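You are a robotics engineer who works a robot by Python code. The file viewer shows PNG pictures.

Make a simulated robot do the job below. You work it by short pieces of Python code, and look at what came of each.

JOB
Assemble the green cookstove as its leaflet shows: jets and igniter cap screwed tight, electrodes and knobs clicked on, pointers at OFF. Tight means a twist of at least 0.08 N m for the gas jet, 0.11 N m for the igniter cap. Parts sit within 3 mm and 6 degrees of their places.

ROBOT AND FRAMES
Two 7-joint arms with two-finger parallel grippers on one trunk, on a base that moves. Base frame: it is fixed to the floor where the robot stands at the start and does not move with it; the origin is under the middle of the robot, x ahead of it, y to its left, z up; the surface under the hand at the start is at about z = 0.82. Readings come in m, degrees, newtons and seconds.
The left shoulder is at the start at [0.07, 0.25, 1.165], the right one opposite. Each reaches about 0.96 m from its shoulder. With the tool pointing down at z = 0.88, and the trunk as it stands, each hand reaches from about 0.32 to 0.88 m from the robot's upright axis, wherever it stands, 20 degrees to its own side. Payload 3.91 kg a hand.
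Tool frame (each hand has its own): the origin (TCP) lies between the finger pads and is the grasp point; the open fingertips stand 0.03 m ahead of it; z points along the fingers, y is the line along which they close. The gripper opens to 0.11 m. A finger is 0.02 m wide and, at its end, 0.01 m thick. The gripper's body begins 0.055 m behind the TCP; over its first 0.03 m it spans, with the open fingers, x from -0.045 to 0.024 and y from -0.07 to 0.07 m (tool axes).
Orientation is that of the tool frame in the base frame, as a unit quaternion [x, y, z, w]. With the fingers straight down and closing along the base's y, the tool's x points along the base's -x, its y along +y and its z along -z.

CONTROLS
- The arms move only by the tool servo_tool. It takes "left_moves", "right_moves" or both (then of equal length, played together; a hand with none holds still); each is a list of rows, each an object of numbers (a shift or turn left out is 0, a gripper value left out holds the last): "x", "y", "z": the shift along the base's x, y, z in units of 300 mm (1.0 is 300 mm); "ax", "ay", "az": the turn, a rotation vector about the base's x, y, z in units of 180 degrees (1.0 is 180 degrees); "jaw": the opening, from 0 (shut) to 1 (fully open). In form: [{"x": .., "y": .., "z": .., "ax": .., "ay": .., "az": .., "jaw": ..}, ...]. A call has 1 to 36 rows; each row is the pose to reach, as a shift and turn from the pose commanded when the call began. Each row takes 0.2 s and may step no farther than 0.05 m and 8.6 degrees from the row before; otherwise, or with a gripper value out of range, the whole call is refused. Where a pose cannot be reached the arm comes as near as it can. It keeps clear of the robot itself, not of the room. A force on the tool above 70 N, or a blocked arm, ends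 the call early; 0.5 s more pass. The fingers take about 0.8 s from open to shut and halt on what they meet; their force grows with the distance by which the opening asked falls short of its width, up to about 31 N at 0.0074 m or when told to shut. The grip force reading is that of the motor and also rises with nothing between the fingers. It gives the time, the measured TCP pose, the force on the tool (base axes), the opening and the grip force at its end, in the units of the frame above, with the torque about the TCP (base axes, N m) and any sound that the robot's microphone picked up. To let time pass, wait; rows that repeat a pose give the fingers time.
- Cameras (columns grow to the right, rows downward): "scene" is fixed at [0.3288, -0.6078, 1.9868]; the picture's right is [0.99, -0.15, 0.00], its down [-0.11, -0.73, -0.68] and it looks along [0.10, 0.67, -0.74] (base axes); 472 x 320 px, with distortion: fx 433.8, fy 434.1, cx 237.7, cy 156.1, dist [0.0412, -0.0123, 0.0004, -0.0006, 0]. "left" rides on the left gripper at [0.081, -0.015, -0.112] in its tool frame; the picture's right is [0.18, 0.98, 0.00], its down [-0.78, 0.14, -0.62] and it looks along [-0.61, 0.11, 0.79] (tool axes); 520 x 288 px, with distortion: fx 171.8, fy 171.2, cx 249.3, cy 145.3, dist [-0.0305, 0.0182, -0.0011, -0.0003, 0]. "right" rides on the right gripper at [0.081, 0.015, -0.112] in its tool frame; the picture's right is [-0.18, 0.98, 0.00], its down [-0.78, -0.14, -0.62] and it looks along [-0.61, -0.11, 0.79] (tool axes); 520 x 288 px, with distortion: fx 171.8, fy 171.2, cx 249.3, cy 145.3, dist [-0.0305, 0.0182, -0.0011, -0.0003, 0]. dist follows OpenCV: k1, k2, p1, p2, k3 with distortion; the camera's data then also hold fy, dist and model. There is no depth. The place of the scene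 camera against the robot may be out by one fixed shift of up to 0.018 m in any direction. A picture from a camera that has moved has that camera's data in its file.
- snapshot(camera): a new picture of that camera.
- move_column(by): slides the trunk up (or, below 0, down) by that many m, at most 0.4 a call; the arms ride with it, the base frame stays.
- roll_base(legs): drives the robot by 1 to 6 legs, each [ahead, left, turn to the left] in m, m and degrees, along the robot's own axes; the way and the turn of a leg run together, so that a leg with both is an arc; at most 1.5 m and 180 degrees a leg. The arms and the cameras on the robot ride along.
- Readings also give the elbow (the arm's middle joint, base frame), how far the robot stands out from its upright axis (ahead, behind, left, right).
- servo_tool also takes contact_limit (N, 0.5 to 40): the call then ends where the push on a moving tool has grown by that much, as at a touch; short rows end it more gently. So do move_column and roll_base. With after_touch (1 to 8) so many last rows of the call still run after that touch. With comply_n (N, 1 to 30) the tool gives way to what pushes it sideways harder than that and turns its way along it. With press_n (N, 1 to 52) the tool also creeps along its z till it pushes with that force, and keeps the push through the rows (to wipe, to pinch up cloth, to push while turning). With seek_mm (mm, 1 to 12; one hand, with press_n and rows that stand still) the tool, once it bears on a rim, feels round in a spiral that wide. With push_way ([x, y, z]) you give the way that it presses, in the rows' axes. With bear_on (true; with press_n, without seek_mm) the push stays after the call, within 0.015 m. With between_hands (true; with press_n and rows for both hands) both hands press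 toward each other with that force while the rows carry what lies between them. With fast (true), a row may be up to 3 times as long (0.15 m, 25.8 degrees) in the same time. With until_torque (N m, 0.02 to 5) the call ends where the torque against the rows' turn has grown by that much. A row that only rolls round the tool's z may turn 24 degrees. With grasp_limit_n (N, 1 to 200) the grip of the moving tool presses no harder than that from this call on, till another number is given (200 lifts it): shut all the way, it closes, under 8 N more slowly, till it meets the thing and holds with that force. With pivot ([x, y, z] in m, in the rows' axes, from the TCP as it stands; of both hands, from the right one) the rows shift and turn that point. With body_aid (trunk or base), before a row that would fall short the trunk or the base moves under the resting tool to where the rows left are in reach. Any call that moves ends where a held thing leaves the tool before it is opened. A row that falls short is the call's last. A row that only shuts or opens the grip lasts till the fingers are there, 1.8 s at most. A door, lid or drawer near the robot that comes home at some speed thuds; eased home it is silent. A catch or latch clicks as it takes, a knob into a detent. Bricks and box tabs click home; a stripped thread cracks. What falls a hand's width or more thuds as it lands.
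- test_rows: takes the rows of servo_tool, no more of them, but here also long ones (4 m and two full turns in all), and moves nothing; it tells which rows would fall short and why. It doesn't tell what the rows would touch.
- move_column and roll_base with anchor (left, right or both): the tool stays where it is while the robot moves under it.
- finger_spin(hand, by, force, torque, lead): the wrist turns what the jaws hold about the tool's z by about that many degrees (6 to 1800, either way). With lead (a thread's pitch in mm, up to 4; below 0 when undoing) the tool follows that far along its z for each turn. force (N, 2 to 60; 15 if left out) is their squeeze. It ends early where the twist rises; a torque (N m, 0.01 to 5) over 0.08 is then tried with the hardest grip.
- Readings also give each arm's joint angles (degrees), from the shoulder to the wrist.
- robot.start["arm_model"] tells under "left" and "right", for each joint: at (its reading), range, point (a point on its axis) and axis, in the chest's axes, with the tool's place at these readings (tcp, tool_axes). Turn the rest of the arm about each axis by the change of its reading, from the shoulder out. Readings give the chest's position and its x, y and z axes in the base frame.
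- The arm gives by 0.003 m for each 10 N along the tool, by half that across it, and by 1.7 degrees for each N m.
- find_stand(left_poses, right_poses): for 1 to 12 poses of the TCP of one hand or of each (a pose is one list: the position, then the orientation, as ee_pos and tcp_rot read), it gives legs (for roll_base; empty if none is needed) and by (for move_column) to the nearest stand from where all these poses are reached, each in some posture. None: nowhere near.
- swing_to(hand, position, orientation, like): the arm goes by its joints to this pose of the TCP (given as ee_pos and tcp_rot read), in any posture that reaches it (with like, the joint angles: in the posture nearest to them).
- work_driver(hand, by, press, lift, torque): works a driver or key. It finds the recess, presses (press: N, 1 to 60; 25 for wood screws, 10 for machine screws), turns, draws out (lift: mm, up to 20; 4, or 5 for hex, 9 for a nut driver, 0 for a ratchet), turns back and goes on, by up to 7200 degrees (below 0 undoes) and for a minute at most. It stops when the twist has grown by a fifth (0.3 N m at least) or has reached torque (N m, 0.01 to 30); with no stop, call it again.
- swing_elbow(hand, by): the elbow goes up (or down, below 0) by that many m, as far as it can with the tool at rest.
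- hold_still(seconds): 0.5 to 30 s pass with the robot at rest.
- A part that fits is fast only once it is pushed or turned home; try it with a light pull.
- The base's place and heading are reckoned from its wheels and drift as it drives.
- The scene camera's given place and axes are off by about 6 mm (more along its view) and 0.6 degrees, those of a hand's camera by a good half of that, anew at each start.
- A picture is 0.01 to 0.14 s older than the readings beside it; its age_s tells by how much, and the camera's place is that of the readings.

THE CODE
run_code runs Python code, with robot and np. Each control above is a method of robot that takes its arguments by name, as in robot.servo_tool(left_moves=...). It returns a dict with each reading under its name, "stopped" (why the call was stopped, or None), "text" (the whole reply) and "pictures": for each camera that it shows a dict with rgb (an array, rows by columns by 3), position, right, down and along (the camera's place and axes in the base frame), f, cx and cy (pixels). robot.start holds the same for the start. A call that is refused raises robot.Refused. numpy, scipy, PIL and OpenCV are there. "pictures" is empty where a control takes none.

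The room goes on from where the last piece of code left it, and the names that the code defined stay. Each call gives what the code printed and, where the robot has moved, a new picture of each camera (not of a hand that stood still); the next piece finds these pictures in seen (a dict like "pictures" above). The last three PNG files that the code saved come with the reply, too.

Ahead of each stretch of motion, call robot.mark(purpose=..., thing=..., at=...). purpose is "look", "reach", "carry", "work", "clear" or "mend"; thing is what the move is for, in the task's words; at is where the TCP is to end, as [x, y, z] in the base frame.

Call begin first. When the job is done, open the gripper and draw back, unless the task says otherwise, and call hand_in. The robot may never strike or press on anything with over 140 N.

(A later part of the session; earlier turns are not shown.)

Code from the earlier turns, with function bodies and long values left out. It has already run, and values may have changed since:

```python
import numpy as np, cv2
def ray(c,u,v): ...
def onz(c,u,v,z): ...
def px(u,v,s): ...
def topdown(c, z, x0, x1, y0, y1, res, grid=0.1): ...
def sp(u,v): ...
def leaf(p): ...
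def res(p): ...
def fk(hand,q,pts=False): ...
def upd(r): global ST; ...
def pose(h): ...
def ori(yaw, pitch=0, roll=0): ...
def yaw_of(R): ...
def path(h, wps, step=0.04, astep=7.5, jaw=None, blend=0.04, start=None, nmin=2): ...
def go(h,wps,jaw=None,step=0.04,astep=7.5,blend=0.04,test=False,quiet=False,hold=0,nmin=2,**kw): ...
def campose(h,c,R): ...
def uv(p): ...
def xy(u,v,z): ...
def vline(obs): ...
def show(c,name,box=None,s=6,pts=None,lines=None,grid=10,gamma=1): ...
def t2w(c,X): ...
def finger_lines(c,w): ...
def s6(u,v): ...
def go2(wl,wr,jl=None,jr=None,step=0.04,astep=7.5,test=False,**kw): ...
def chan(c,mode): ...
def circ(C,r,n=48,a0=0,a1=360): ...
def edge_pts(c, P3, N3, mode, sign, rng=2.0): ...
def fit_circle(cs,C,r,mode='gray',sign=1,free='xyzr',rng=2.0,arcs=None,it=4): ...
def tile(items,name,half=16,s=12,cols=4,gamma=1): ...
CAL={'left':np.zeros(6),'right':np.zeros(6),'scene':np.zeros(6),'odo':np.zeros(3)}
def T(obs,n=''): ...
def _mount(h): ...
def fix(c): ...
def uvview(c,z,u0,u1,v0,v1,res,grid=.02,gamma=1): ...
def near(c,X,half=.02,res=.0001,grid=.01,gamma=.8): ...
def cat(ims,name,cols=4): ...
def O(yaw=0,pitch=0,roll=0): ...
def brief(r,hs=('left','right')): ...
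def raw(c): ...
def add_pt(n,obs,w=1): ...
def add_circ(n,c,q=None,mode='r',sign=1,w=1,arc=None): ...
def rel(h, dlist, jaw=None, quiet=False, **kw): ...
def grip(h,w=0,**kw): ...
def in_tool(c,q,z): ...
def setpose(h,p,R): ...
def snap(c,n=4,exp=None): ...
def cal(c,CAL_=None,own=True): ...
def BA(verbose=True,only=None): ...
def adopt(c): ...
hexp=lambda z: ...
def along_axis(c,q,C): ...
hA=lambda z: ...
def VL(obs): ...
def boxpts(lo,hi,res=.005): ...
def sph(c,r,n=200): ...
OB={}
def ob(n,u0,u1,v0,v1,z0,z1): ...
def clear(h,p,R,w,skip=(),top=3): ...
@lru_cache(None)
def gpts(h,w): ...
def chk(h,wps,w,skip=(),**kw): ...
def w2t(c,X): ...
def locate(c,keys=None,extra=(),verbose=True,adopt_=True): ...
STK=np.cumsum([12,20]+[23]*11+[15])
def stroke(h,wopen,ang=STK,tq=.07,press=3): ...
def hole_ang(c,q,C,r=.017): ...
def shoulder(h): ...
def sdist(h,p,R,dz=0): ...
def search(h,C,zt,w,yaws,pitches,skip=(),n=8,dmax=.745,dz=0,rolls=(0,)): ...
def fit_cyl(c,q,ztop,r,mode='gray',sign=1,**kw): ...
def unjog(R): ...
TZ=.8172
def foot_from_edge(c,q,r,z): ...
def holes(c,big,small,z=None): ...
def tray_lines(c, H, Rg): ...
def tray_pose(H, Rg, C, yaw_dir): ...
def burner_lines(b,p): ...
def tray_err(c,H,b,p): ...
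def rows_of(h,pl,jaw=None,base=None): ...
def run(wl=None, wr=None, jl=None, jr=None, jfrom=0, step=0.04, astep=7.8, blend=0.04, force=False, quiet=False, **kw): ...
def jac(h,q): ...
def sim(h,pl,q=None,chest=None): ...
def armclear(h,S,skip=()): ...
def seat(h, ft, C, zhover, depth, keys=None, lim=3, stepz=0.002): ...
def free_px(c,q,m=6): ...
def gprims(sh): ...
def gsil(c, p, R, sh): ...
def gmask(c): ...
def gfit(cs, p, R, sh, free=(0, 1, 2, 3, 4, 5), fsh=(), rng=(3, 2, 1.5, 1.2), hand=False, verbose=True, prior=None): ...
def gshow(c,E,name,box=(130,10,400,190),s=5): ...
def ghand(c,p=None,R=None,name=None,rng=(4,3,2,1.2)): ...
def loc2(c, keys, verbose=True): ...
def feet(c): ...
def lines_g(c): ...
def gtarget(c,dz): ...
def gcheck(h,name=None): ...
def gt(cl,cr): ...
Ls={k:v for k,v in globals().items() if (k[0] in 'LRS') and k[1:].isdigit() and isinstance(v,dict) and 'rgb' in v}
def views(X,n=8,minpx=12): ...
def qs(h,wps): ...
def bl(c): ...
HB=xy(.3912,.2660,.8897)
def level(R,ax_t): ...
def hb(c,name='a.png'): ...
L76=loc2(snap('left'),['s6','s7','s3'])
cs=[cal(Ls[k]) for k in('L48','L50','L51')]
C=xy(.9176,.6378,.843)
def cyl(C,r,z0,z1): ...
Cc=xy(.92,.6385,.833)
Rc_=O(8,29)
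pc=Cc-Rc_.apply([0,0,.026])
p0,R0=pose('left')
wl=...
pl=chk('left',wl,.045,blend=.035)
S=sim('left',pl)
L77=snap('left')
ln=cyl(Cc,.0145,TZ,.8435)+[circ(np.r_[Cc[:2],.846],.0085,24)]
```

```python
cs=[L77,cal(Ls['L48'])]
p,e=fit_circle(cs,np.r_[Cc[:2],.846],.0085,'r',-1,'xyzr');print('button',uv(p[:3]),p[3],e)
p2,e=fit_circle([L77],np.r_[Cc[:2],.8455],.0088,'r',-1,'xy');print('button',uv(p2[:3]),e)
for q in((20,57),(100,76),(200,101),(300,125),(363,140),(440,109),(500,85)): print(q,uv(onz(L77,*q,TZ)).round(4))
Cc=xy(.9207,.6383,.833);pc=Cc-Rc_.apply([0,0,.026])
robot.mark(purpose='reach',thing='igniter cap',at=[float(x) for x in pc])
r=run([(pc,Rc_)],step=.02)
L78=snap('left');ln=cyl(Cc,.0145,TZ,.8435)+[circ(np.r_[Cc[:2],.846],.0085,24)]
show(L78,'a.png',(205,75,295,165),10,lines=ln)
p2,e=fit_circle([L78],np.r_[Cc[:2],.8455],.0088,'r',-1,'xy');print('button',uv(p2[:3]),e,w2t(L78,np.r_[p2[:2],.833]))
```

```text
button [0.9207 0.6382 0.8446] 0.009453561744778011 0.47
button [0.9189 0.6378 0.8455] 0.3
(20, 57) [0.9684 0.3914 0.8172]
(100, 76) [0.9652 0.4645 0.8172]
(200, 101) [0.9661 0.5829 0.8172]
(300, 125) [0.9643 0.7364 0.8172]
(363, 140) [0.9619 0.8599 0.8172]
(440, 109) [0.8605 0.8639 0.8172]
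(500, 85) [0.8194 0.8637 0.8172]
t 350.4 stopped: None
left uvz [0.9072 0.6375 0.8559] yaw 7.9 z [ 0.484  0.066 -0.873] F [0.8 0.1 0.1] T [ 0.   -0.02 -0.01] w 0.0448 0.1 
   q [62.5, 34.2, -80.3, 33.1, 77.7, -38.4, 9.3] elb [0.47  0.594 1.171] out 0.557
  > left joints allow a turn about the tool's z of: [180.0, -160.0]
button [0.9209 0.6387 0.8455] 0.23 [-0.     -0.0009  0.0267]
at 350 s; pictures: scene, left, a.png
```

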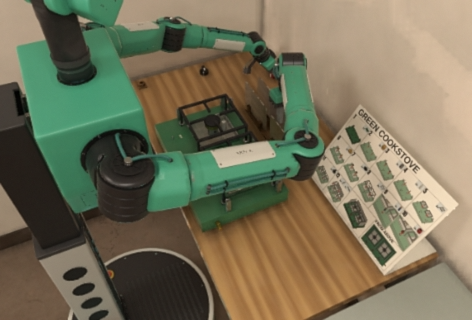

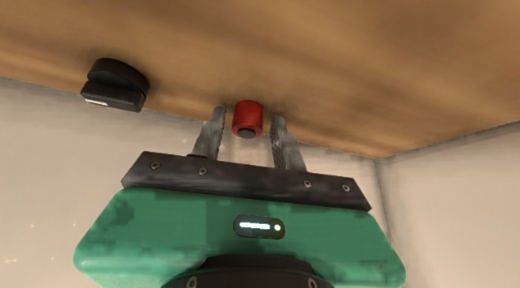

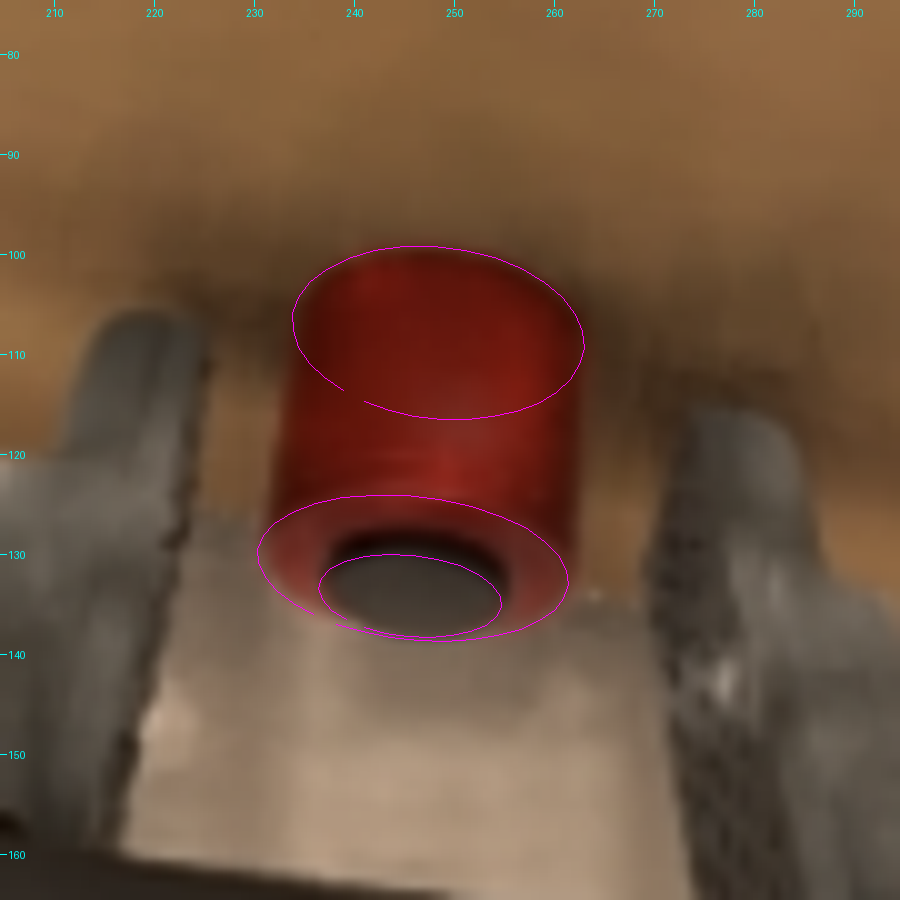

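```python
r=grip('left',0,grasp_limit_n=15)
L79=snap('left')
p2,e=fit_circle([L79],np.r_[Cc[:2],.8455],.0088,'r',-1,'xy');print('button',uv(p2[:3]),e)
cp_bot=w2t(L79,np.r_[p2[:2],TZ]);cp_ax=L79['tcp'][1].inv().apply([0,0,-1]);print(cp_bot,cp_ax)
show(L79,'a.png',(205,75,295,165),10,lines=cyl(p2,.0145,TZ,.8435))
ob('battH',.38,.402,.255,.277,.8,.899)
p0,R0=pose('left')
for y in(40,48,55):
    Rh=O(y,29);pt=np.r_[HB[:2],.907]-Rh.apply(cp_bot)
    wl=[(p0+xy(-.015,0,.06),R0),(xy(.76,.60,1.0),O(15,29)),(xy(.52,.35,1.025),O(y-8,29)),(xy(.385,.252,1.02),Rh),(pt,Rh)]
    pl=chk('left',wl,.03,skip=('red',),blend=.035);S=sim('left',pl);print(armclear('left',S),S[-1][0].round(),min(sdist('left',*x) for x in pl));go('left',wl,blend=.035,test=True)
print([uv(p+R.apply(cp_bot)).round(3).tolist() for p,R in pl])
```

```text
t 351.8 stopped: None
left uvz [0.9073 0.6371 0.8554] yaw 7.8 z [ 0.478  0.063 -0.876] F [-0.2 -0.2 -0.1] T [ 0.01 -0.    0.01] w 0.0292 12.7 
   q [62.6, 33.8, -80.0, 32.3, 78.2, -39.0, 8.4] elb [0.471 0.592 1.173] out 0.557
  > left joints allow a turn about the tool's z of: [180.0, -160.0]
button [0.9203 0.6388 0.8455] 0.23
[0.0072 0.     0.04  ] [0.4807 0.0024 0.8769]
22 rows; min clearance [(0.0131, 'tips', 'battH', 21), (0.0224, 'tips', 'gL', 11), (0.0229, 'tips', 'gR', 20)]
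[(0.053, 'elbow', 'wallL', 7), (0.053, 'elbow', 'wallL', 8)] [  70.   18. -122.  138.   42. -109.  168.] 0.27792117899525515
22 every row is in reach
22 rows; min clearance [(0.0132, 'tips', 'battH', 21), (0.0222, 'tips', 'gR', 20), (0.0224, 'tips', 'gL', 11)]
[(0.054, 'elbow', 'wallL', 7), (0.055, 'elbow', 'wallL', 8)] [  66.   20. -117.  136.   45. -113.  171.] 0.28912860447852545
22 left hand would fall short: row 20 (row 20: joint 6, 7 at its end (1 is at the shoulder); short by 0.014 m and 1.0 degrees; another posture of the arm reaches the last pose; with body_aid the robot looks for a place from which the rows are in reach)
22 rows; min clearance [(0.013, 'tips', 'battH', 21), (0.0224, 'tips', 'gL', 11), (0.0226, 'tips', 'gR', 20)]
[(0.055, 'elbow', 'wallL', 7), (0.056, 'elbow', 'wallL', 6)] [  62.   22. -112.  134.   45. -115.  172.] 0.2989671739747228
22 left hand would fall short: row 19, 20, 21, 22 (row 19: joint 6, 7 at its end (1 is at the shoulder); short by 0.014 m and 1.0 degrees; another posture of the arm reaches the last pose; with body_aid the robot looks for a place from which the rows are in reach)
[[0.915, 0.639, 0.838], [0.902, 0.637, 0.872], [0.875, 0.631, 0.896], [0.843, 0.622, 0.917], [0.811, 0.614, 0.937], [0.78, 0.603, 0.955], [0.752, 0.582, 0.964], [0.725, 0.555, 0.967], [0.698, 0.528, 0.969], [0.671, 0.501, 0.972], [0.643, 0.474, 0.975], [0.616, 0.447, 0.978], [0.589, 0.42, 0.98], [0.562, 0.392, 0.983], [0.534, 0.366, 0.985], [0.504, 0.342, 0.986], [0.472, 0.319, 0.984], [0.441, 0.297, 0.983], [0.41, 0.275, 0.981], [0.394, 0.265, 0.961], [0.392, 0.265, 0.924], [0.391, 0.266, 0.907]]
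at 352 s; pictures: scene, left, a.png
```

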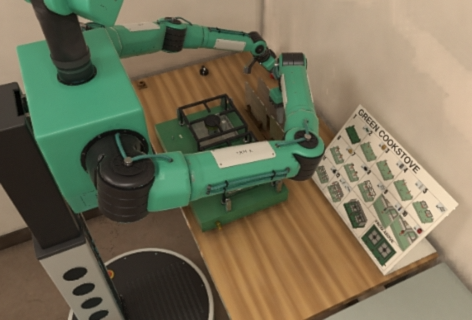

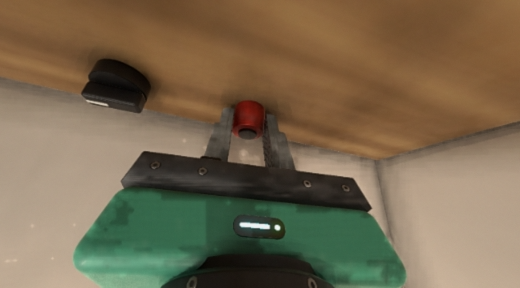

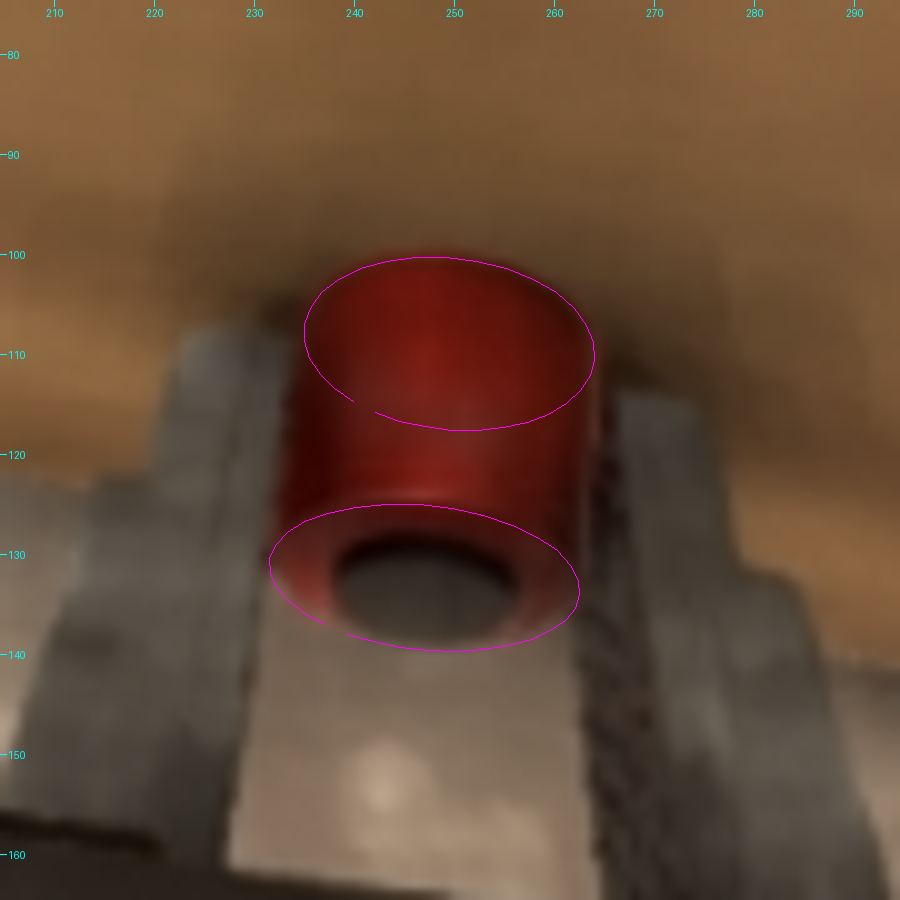

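```python
cp_bot=cp_bot+[.0007,-.0001,0]
Rh=O(35,28.8);pt=np.r_[HB[:2],.905]-Rh.apply(cp_bot)
wl=[(p0+xy(-.015,0,.06),R0),(xy(.76,.60,1.0),O(15,25)),(xy(.52,.35,1.025),O(30,14)),(xy(.392,.256,1.02),O(35,16)),(pt,Rh)]
pl=chk('left',wl,.03,skip=('red',),blend=.035);S=sim('left',pl);print(armclear('left',S),S[-1][0].round(),np.abs([s[0] for s in S]).max(0).round(),min(sdist('left',*x) for x in pl))
print([uv(p+R.apply(cp_bot)).round(3).tolist() for p,R in pl[-6:]])
robot.mark(purpose='carry',thing='igniter cap',at=[float(x) for x in pt])
r=run(wl,blend=.035)
L80=loc2(snap('left'),['s6','s7'])
def cl_(c):
    b=t2w(c,cp_bot);a=c['tcp'][1].apply(cp_ax)
    return [circ(b,.015,32),circ(b-a*.0263,.015,32),circ(HB,.0107,24),circ(HB-[0,0,.013],.0107,24)]
print(uv(t2w(L80,cp_bot)-HB)*1000,uv(L80['tcp'][1].apply(cp_ax)))
show(L80,'a.png',s=3,grid=20);cat([show(L80,None,(215,70,285,150),10,lines=cl_(L80),gamma=.6),show(L80,None,(215,70,285,150),10,gamma=.6)],'b.png',2)
```

```text
22 rows; min clearance [(0.0112, 'tips', 'battH', 21), (0.0212, 'tips', 'gL', 11), (0.0215, 'tips', 'gR', 19)]
[(0.056, 'elbow', 'wallL', 8), (0.057, 'elbow', 'wallL', 7)] [  60.   24. -115.  139.   32. -115.  154.] [ 70.  65. 115. 144.  77. 115. 154.] 0.2741640590744003
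[[0.47, 0.313, 0.982], [0.439, 0.29, 0.981], [0.41, 0.269, 0.978], [0.395, 0.261, 0.957], [0.392, 0.264, 0.922], [0.391, 0.266, 0.905]]
Traceback (most recent call last):
  File "code139", line 7, in <module>
    r=run(wl,blend=.035)
  File "code82", line 24, in run
    if 'every row is in reach' not in t and not force: raise RuntimeError(t)
                                                       ^^^^^^^^^^^^^^^^^^^^^
RuntimeError: left hand would fall short: row 19 (row 19: joint 4 at its end (1 is at the shoulder); short by 0.011 m and 0.0 degrees; another posture of the arm reaches the last pose; with body_aid the robot looks for a place from which the rows are in reach)
at 352 s; pictures: scene
```

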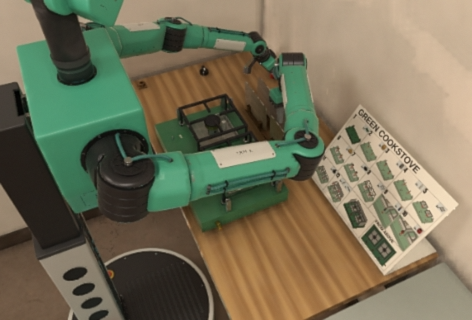

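```python
Rh=O(36,28.8);pt=np.r_[HB[:2],.905]-Rh.apply(cp_bot)
wl=[(p0+xy(-.015,0,.06),R0),(xy(.76,.59,1.0),O(15,25)),(xy(.54,.33,1.025),O(30,14)),(xy(.395,.222,1.015),O(36,17)),(pt+xy(0,-.004,.012),O(36,27)),(pt,Rh)]
pl=chk('left',wl,.03,skip=('red',),blend=.035);S=sim('left',pl);print(armclear('left',S),S[-1][0].round(),np.abs([s[0] for s in S]).max(0).round(),min(sdist('left',*x) for x in pl))
print([uv(p+R.apply(cp_bot)).round(3).tolist() for p,R in pl[-7:]])
assert min(clear('left',p,R,.03,('red','battH'))[0][0] for p,R in pl)>.012
robot.mark(purpose='carry',thing='igniter cap',at=[float(x) for x in pt])
r=run(wl,blend=.035)
L80=loc2(snap('left'),['s6','s7'])
def cl_(c):
    b=t2w(c,cp_bot);a=c['tcp'][1].apply(cp_ax)
    return [circ(b,.015,32),circ(b-a*.0263,.015,32),circ(HB,.0107,24),circ(HB-[0,0,.013],.0107,24)]
print(uv(t2w(L80,cp_bot)-HB)*1000,uv(L80['tcp'][1].apply(cp_ax)))
show(L80,'a.png',s=3,grid=20);cat([show(L80,None,(215,70,285,150),10,lines=cl_(L80),gamma=.6),show(L80,None,(215,70,285,150),10,gamma=.6)],'b.png',2)
```

```text
22 rows; min clearance [(0.0112, 'tips', 'battH', 21), (0.0188, 'tips', 'gR', 19), (0.0198, 'tips', 'gL', 10)]
[(0.061, 'elbow', 'wallL', 7), (0.062, 'elbow', 'wallL', 6)] [  61.   24. -115.  138.   33. -115.  155.] [ 70.  63. 115. 141.  77. 115. 155.] 0.29566207574840175
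[[0.504, 0.303, 0.982], [0.473, 0.28, 0.98], [0.442, 0.257, 0.977], [0.412, 0.236, 0.973], [0.396, 0.238, 0.953], [0.391, 0.259, 0.921], [0.391, 0.266, 0.905]]
t 357.2 stopped: None
left uvz [0.3812 0.2591 0.944 ] yaw 36.1 z [ 0.389  0.287 -0.876] F [-0.4  0.5 -0.2] T [-0.    0.02  0.  ] w 0.0292 12.4 
   q [65.1, 20.8, -119.3, 138.5, 36.7, -112.7, 160.4] elb [0.509 0.51  1.158] out 0.46
  > left joints allow a turn about the tool's z of: [360.0, -10.0]
loc2 [7, 36] shift [ 0.3 -0.6 -0.8] rot [-0.02  0.01 -0.01] rms 0.40
[ 0.6241 -0.6803 14.7014] [-0.0008  0.0052 -1.    ]
at 357 s; pictures: scene, left, a.png, b.png
```

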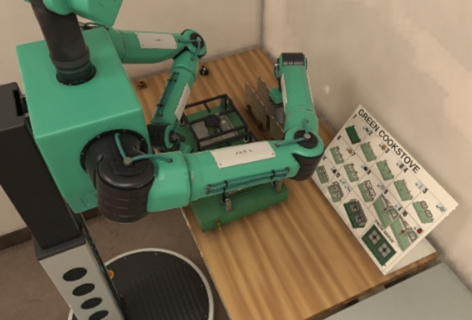

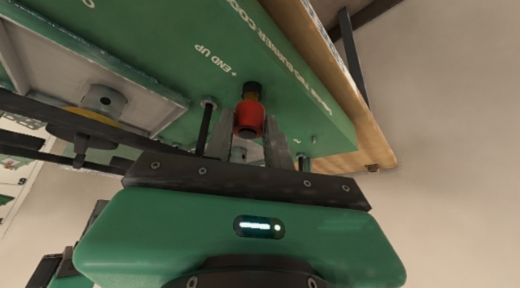

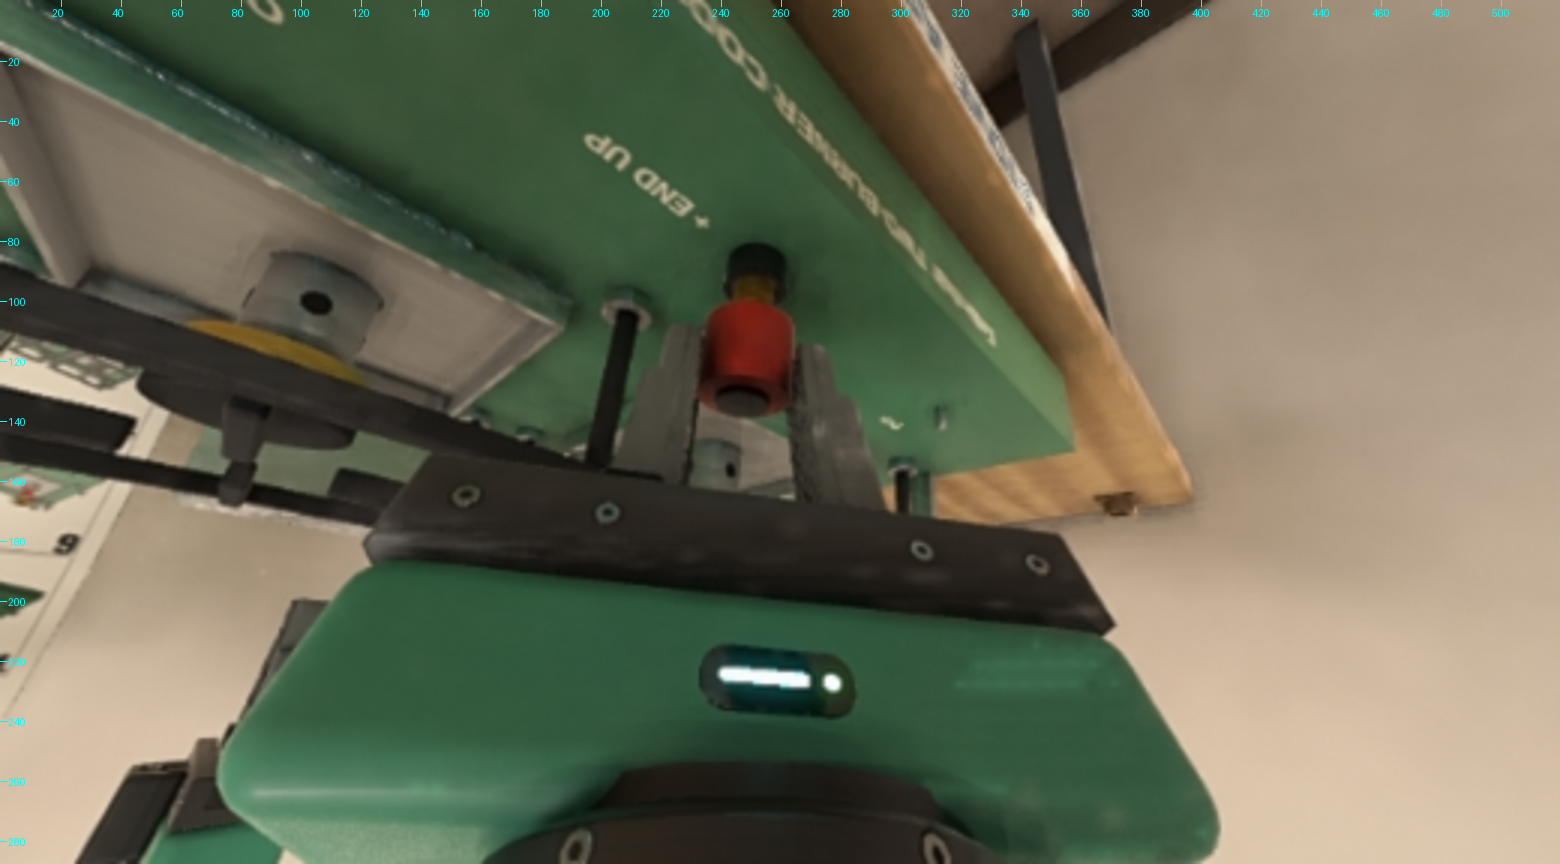

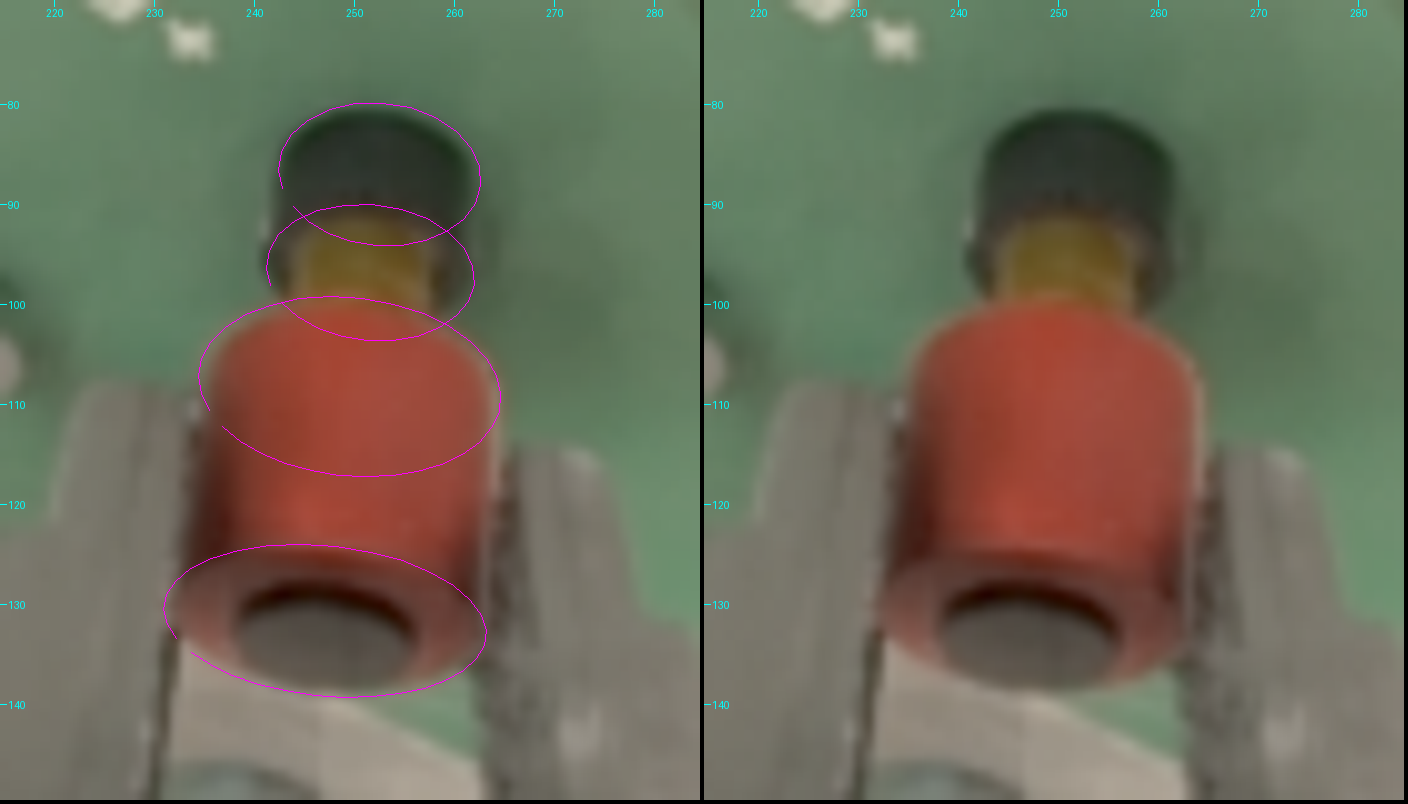

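```python
CAL.pop(id(raw(L80)),None);L80=loc2(L80,['s7','s5']);d=uv(HB-t2w(L80,cp_bot));print(d*1000)
zs=[.003,.007,.011,.013,.015,.017,.019,.021,.023,.025]
r=rel('left',[(d[0],d[1],-z) for z in zs],contact_limit=3)
L81=loc2(snap('left'),['s7','s5'])
print(uv(t2w(L81,cp_bot)-HB)*1000,uv(L81['tcp'][1].apply(cp_ax)))
cat([show(L81,None,(215,70,285,150),10,lines=cl_(L81),gamma=.6),show(L81,None,(215,70,285,150),10,gamma=.6)],'b.png',2)
```

```text
loc2 [36, 26] shift [-0.5 -1.  -0.2] rot [-0.02  0.01  0.05] rms 0.20
[  0.1679   0.9838 -15.3179]
t 359.9 stopped: stopped in row 10 (left hand): the force on the tool changed by as much as was asked; the commanded pose now lies on the row's line, as far along as the tool got
left uvz [0.3816 0.2601 0.9216] yaw 36.1 z [ 0.389  0.287 -0.876] F [ 1.7 -0.1 -0.5] T [ 0.03  0.02 -0.04] w 0.0292 12.7 
   q [63.4, 21.1, -121.1, 135.9, 33.6, -110.7, 159.6] elb [0.502 0.51  1.148] out 0.461
  > left joints allow a turn about the tool's z of: [360.0, -20.0]
  > stopped in row 10 (left hand): the force on the tool changed by as much as was asked; the commanded pose now lies on the row's line, as far along as the tool got
loc2 [21, 30] shift [-0.8 -1.8 -0.1] rot [ 0.62 -0.14 -0.02] rms 0.48
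[-0.4473 -0.4579 -7.2963] [ 0.0019  0.0171 -0.9999]
at 360 s; pictures: scene, left, b.png
```

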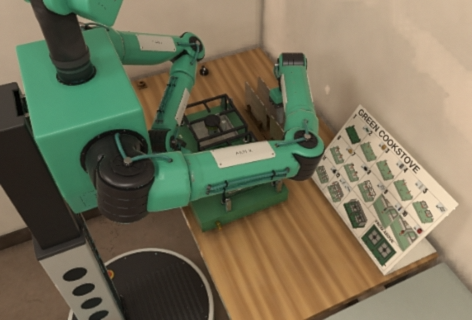

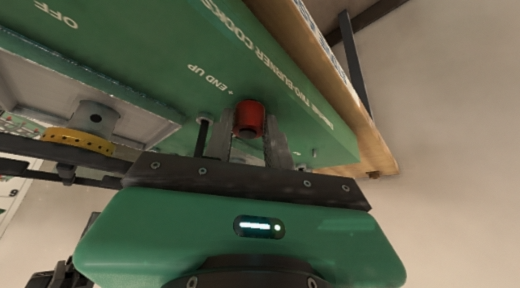

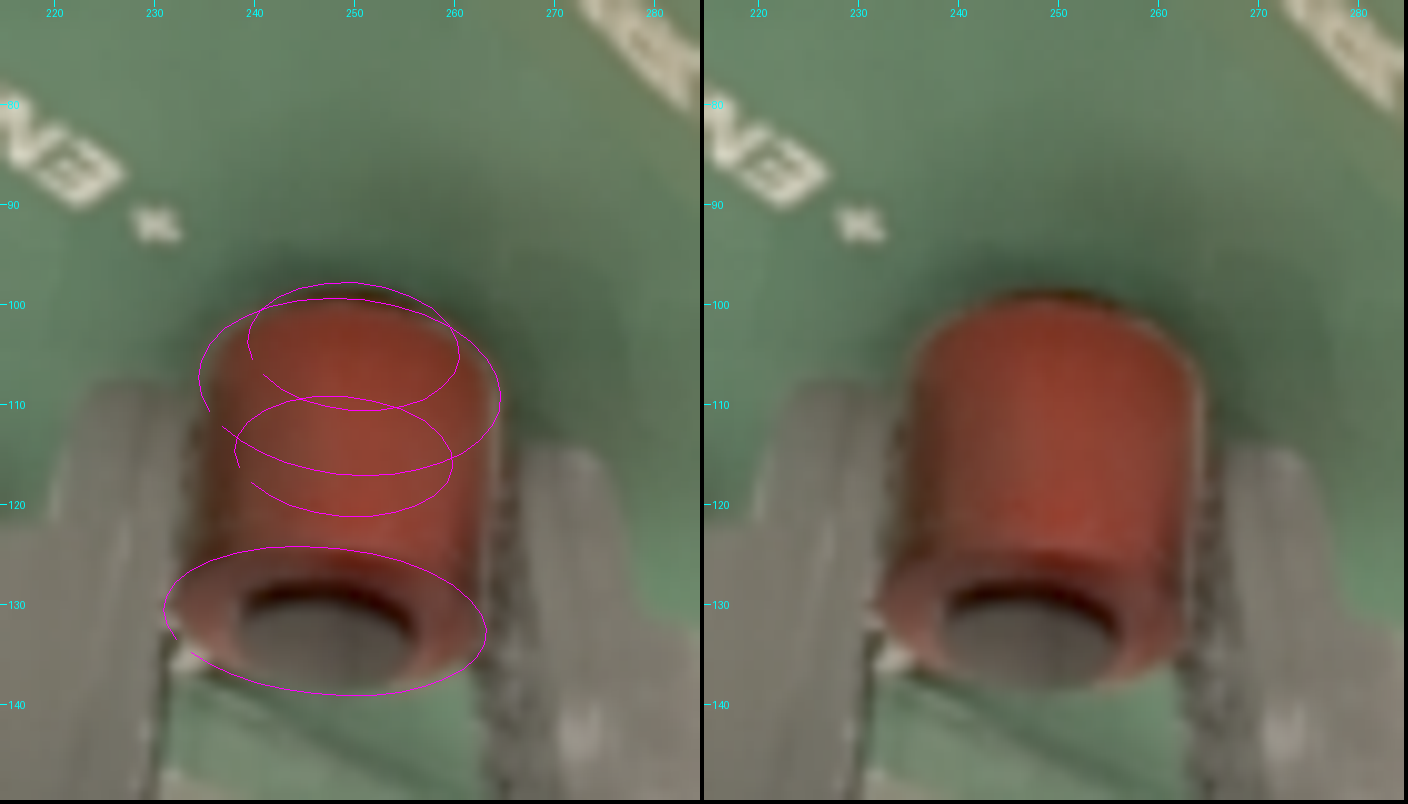

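```python
c=L77
for q in((192,153),(203,122),(211,108),(306,170),(295,135),(285,119)):
    o,d=ray(c,*q);o=w2t(c,o);d=c['tcp'][1].inv().apply(d);print(q,[(o+d*(x-o[0])/d[0]).round(4) for x in(.011,)])
CAL.pop(id(raw(L81)),None);adopt(L81)
robot.mark(purpose='reach',thing='igniter cap',at=[float(x) for x in np.r_[HB[:2],.922]])
r=grip('left',.039)
L82=snap('left')
p0,R0=pose('left');pv=np.r_[HB[:2],.922];Rv=O(55)
wl=[(pv,Rv)];pl=chk('left',wl,.039,skip=('battH',));S=sim('left',pl);print(S[-1][0].round())
print([uv(p+R.apply([0,0,.026])-HB).round(4).tolist() for p,R in pl])
print(min(clear('left',pv-[0,0,.005],O(y),.039,('battH','stove'))[0] for y in range(0,360,10)))
r=run(wl)
L83=loc2(snap('left'),['s7','s6'])
ln=cyl(HB,.015,.8824,.9087)
show(L83,'a.png',s=3,grid=20,lines=ln);show(L83,'b.png',(205,85,295,165),10,lines=ln,gamma=.6);print(w2t(L83,np.r_[HB[:2],.896]))
```

```text
(192, 153) [array([ 0.011 , -0.0359, -0.0381])]
(203, 122) [array([ 0.011 , -0.0369, -0.0019])]
(211, 108) [array([ 0.011 , -0.0351,  0.0228])]
(306, 170) [array([ 0.011 ,  0.0359, -0.0399])]
(295, 135) [array([ 0.011 ,  0.0373, -0.0002])]
(285, 119) [array([0.011 , 0.0331, 0.025 ])]
t 360.5 stopped: None
left uvz [0.3811 0.2602 0.922 ] yaw 36.1 z [ 0.389  0.287 -0.876] F [-0.   0.7 -0.1] T [-0.01  0.   -0.03] w 0.0389 0.0 
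   q [63.4, 21.1, -121.1, 136.0, 33.6, -110.7, 159.6] elb [0.502 0.51  1.148] out 0.461
  > left joints allow a turn about the tool's z of: [360.0, -20.0]
6 rows; min clearance [(0.0108, 'tips', 'stove', 1), (0.0108, 'tips', 'stove', 2), (0.0113, 'tips', 'stove', 3)]
[  62.   40. -107.  135.   50.  -82.  156.]
[[-0.0002, 0.0013, 0.0085], [-0.0002, 0.0013, 0.0075], [-0.0002, 0.0011, 0.0069], [-0.0002, 0.0008, 0.0064], [-0.0001, 0.0003, 0.0063], [0.0, 0.0, 0.0063]]
(0.011, 'rail', 'gL')
t 362.2 stopped: None
left uvz [0.3908 0.2653 0.9224] yaw 55.0 z [ 0.002  0.005 -1.   ] F [0.4 0.1 0.2] T [-0.01 -0.02  0.  ] w 0.0389 0.1 
   q [61.9, 39.6, -106.6, 135.5, 49.7, -83.5, 156.6] elb [0.445 0.625 1.17 ] out 0.568
  > left joints allow a turn about the tool's z of: [360.0, -50.0]
loc2 [26, 7] shift [ 0.5 -0.7  1.2] rot [-0.01 -0.01  0.01] rms 0.49
[-0.0012  0.0013  0.0276]
at 362 s; pictures: scene, left, a.png, b.png
```

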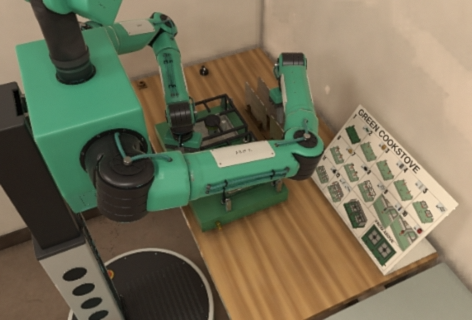

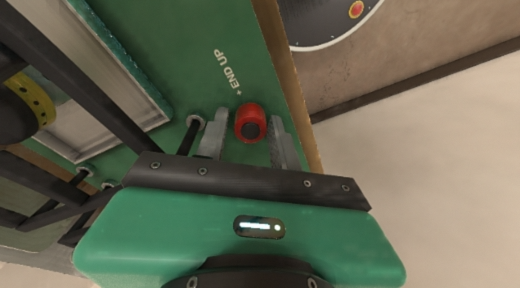

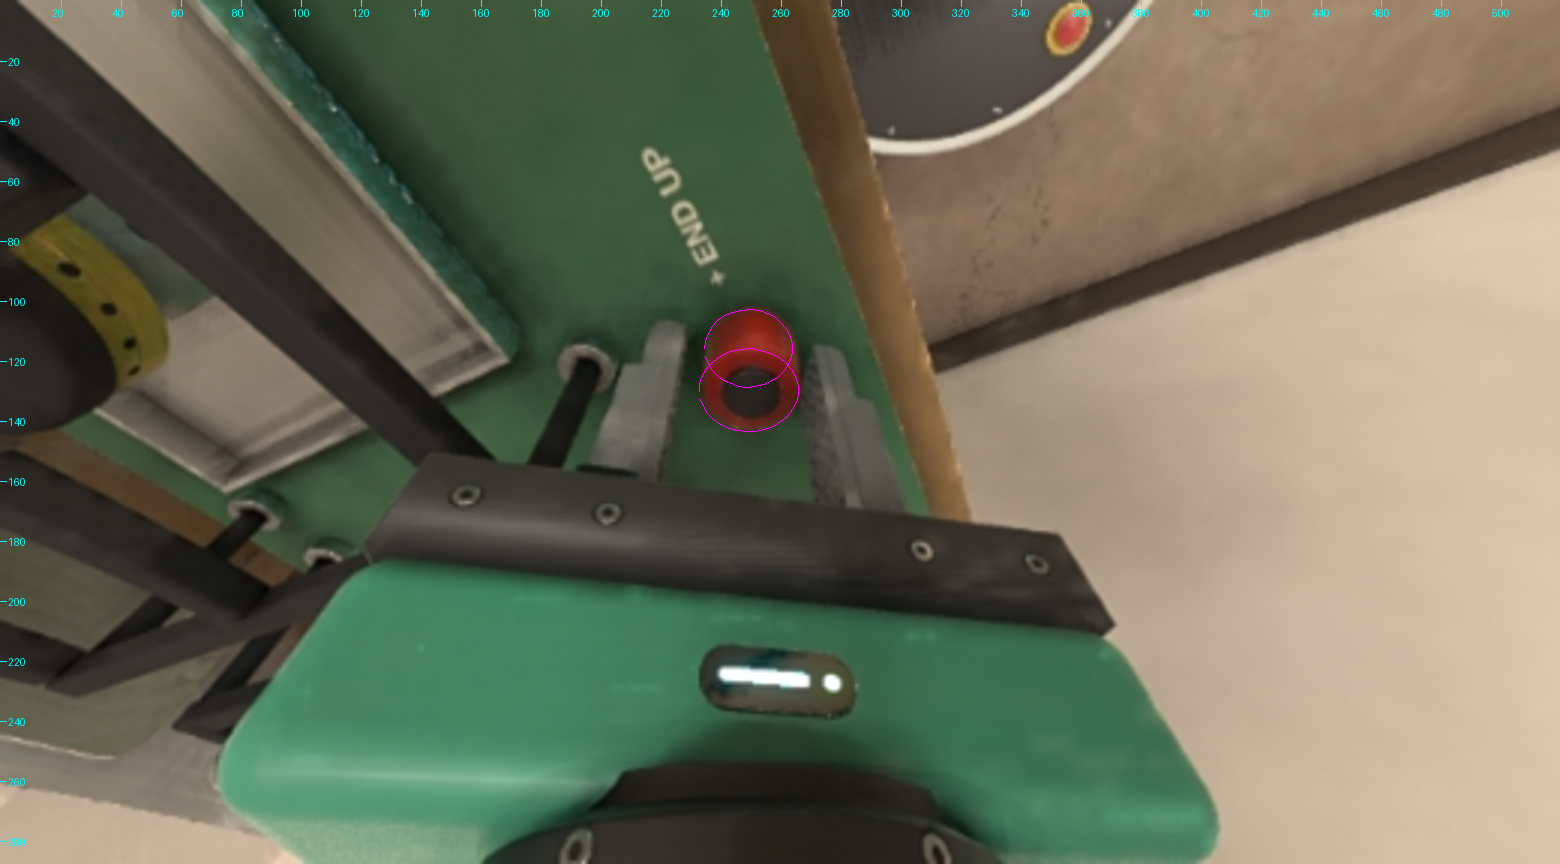

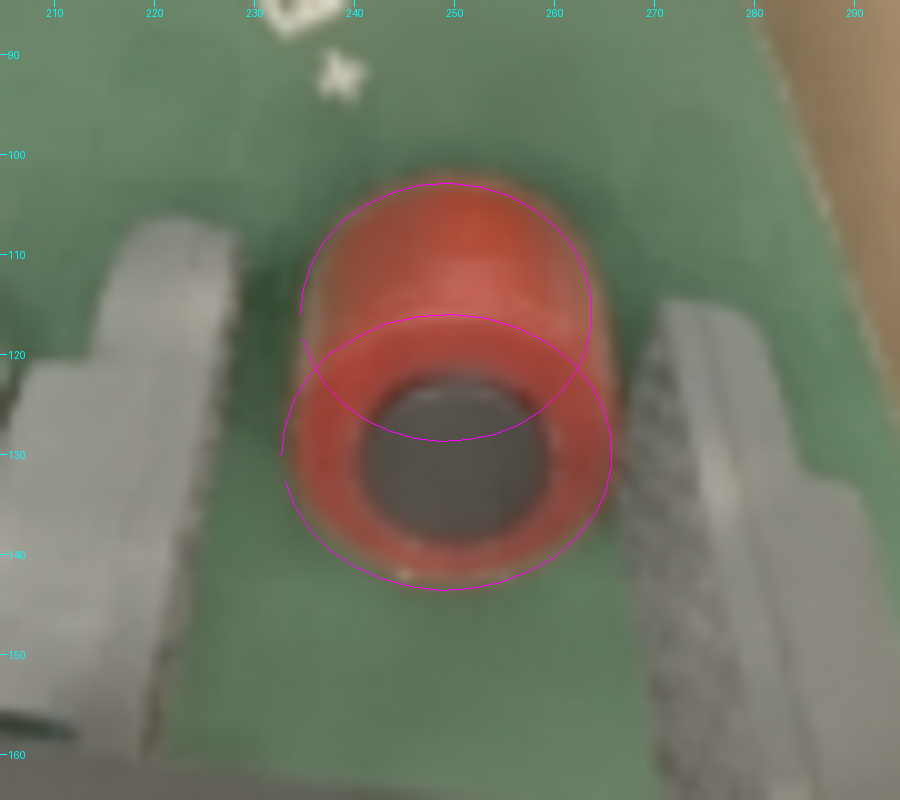

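```python
p2,e=fit_circle([L83],np.r_[HB[:2],.9098],.009,'r',-1,'xy');t=w2t(L83,p2[:3]);print(t,e)
d=uv(L83['tcp'][1].apply([t[0],t[1],0]));print(d)
rel('left',[(d[0]*.6,d[1]*.6,-.0005),(d[0],d[1],-.001)],quiet=True)
r=grip('left',0,grasp_limit_n=18)
L84=snap('left');p2,e=fit_circle([L84],t2w(L84,[0,0,.0128]),.009,'r',-1,'xy');print(w2t(L84,p2[:3]),e)
print(robot.test_rows(left_moves=[dict(az=-float(a)/180) for a in STK])['text'])
```

```text
[-0.0004  0.0018  0.0138] 0.38
[-0.0012  0.0014  0.    ]
t 364.0 stopped: None
left uvz [0.3895 0.267  0.9214] yaw 55.0 z [ 0.002  0.001 -1.   ] F [-0.  -2.3 -1.3] T [ 0.03 -0.06  0.01] w 0.0291 17.6 
   q [61.7, 40.1, -106.7, 135.6, 49.3, -83.1, 156.4] elb [0.444 0.628 1.169] out 0.571
  > left joints allow a turn about the tool's z of: [360.0, -50.0]
[0.     0.0001 0.0128] 0.39
every row is in reach
at 364 s; pictures: scene, left
```

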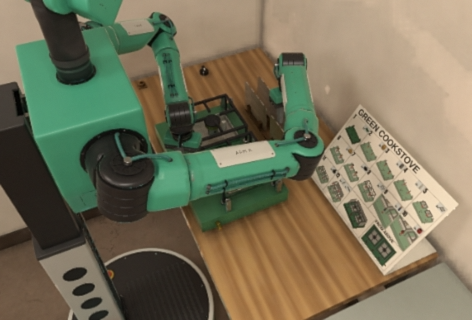

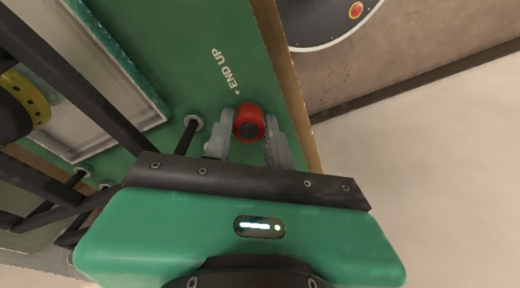

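```python
robot.mark(purpose='work',thing='igniter cap',at=[float(x) for x in pose('left')[0]])
r=rel('left',[(0,0,0,-float(a)) for a in STK],press_n=3,comply_n=2,until_torque=.07)
L85=snap('left');show(L85,'a.png',s=3,grid=20)
```

```text
t 367.6 stopped: None
left uvz [0.3901 0.2656 0.9186] yaw 114.6 z [-0.003  0.008 -1.   ] F [0.5 4.  3.7] T [ 0.01 -0.01  0.  ] w 0.0291 17.7 
   q [99.4, 12.6, -147.7, 135.4, 50.5, -47.2, -111.5] elb [0.558 0.463 1.375] out 0.406
  > left joints allow a turn about the tool's z of: [50.0, -350.0]
at 368 s; pictures: scene, left, a.png
```

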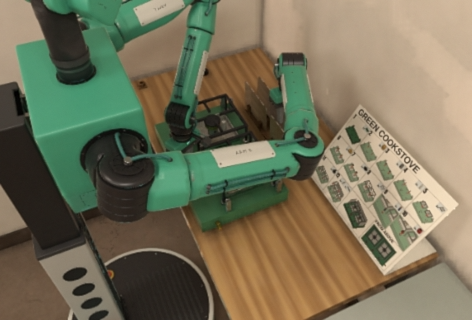

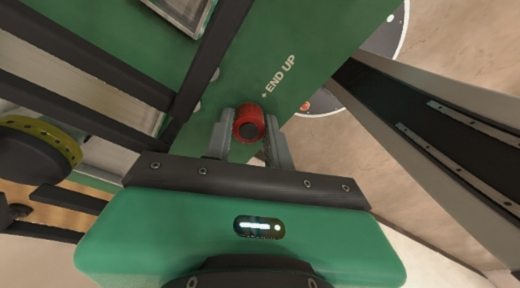

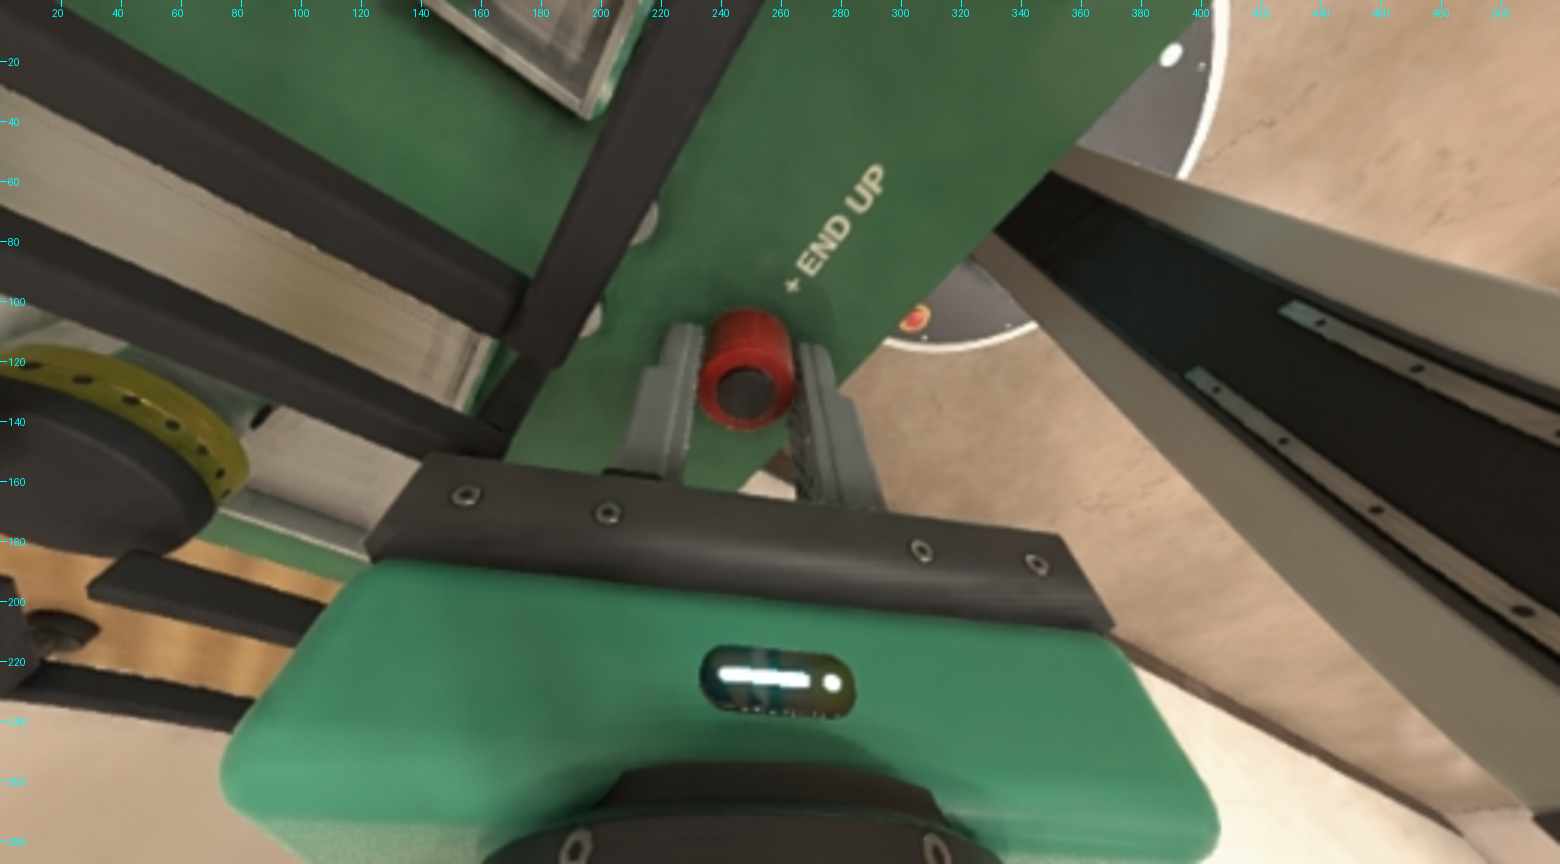

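```python
r=upd(robot.finger_spin(hand='left',by=720,force=15,torque=.16,lead=2.5));brief(r,('left',))
L86=snap('left');show(L86,'a.png',s=3,grid=20)
```

```text
t 412.8 stopped: None
left uvz [0.3898 0.2652 0.9157] yaw 114.2 z [ 0.007  0.002 -1.   ] F [ 0.4 -0.1 -0.8] T [-0.03  0.04 -0.02] w 0.0448 0.0 
   q [83.4, 29.7, -130.4, 135.4, 51.5, -66.1, -129.2] elb [0.514 0.567 1.272] out 0.519
  > fingers rolled: 720.0
  > strokes: 5
at 413 s; pictures: scene, left, a.png
```

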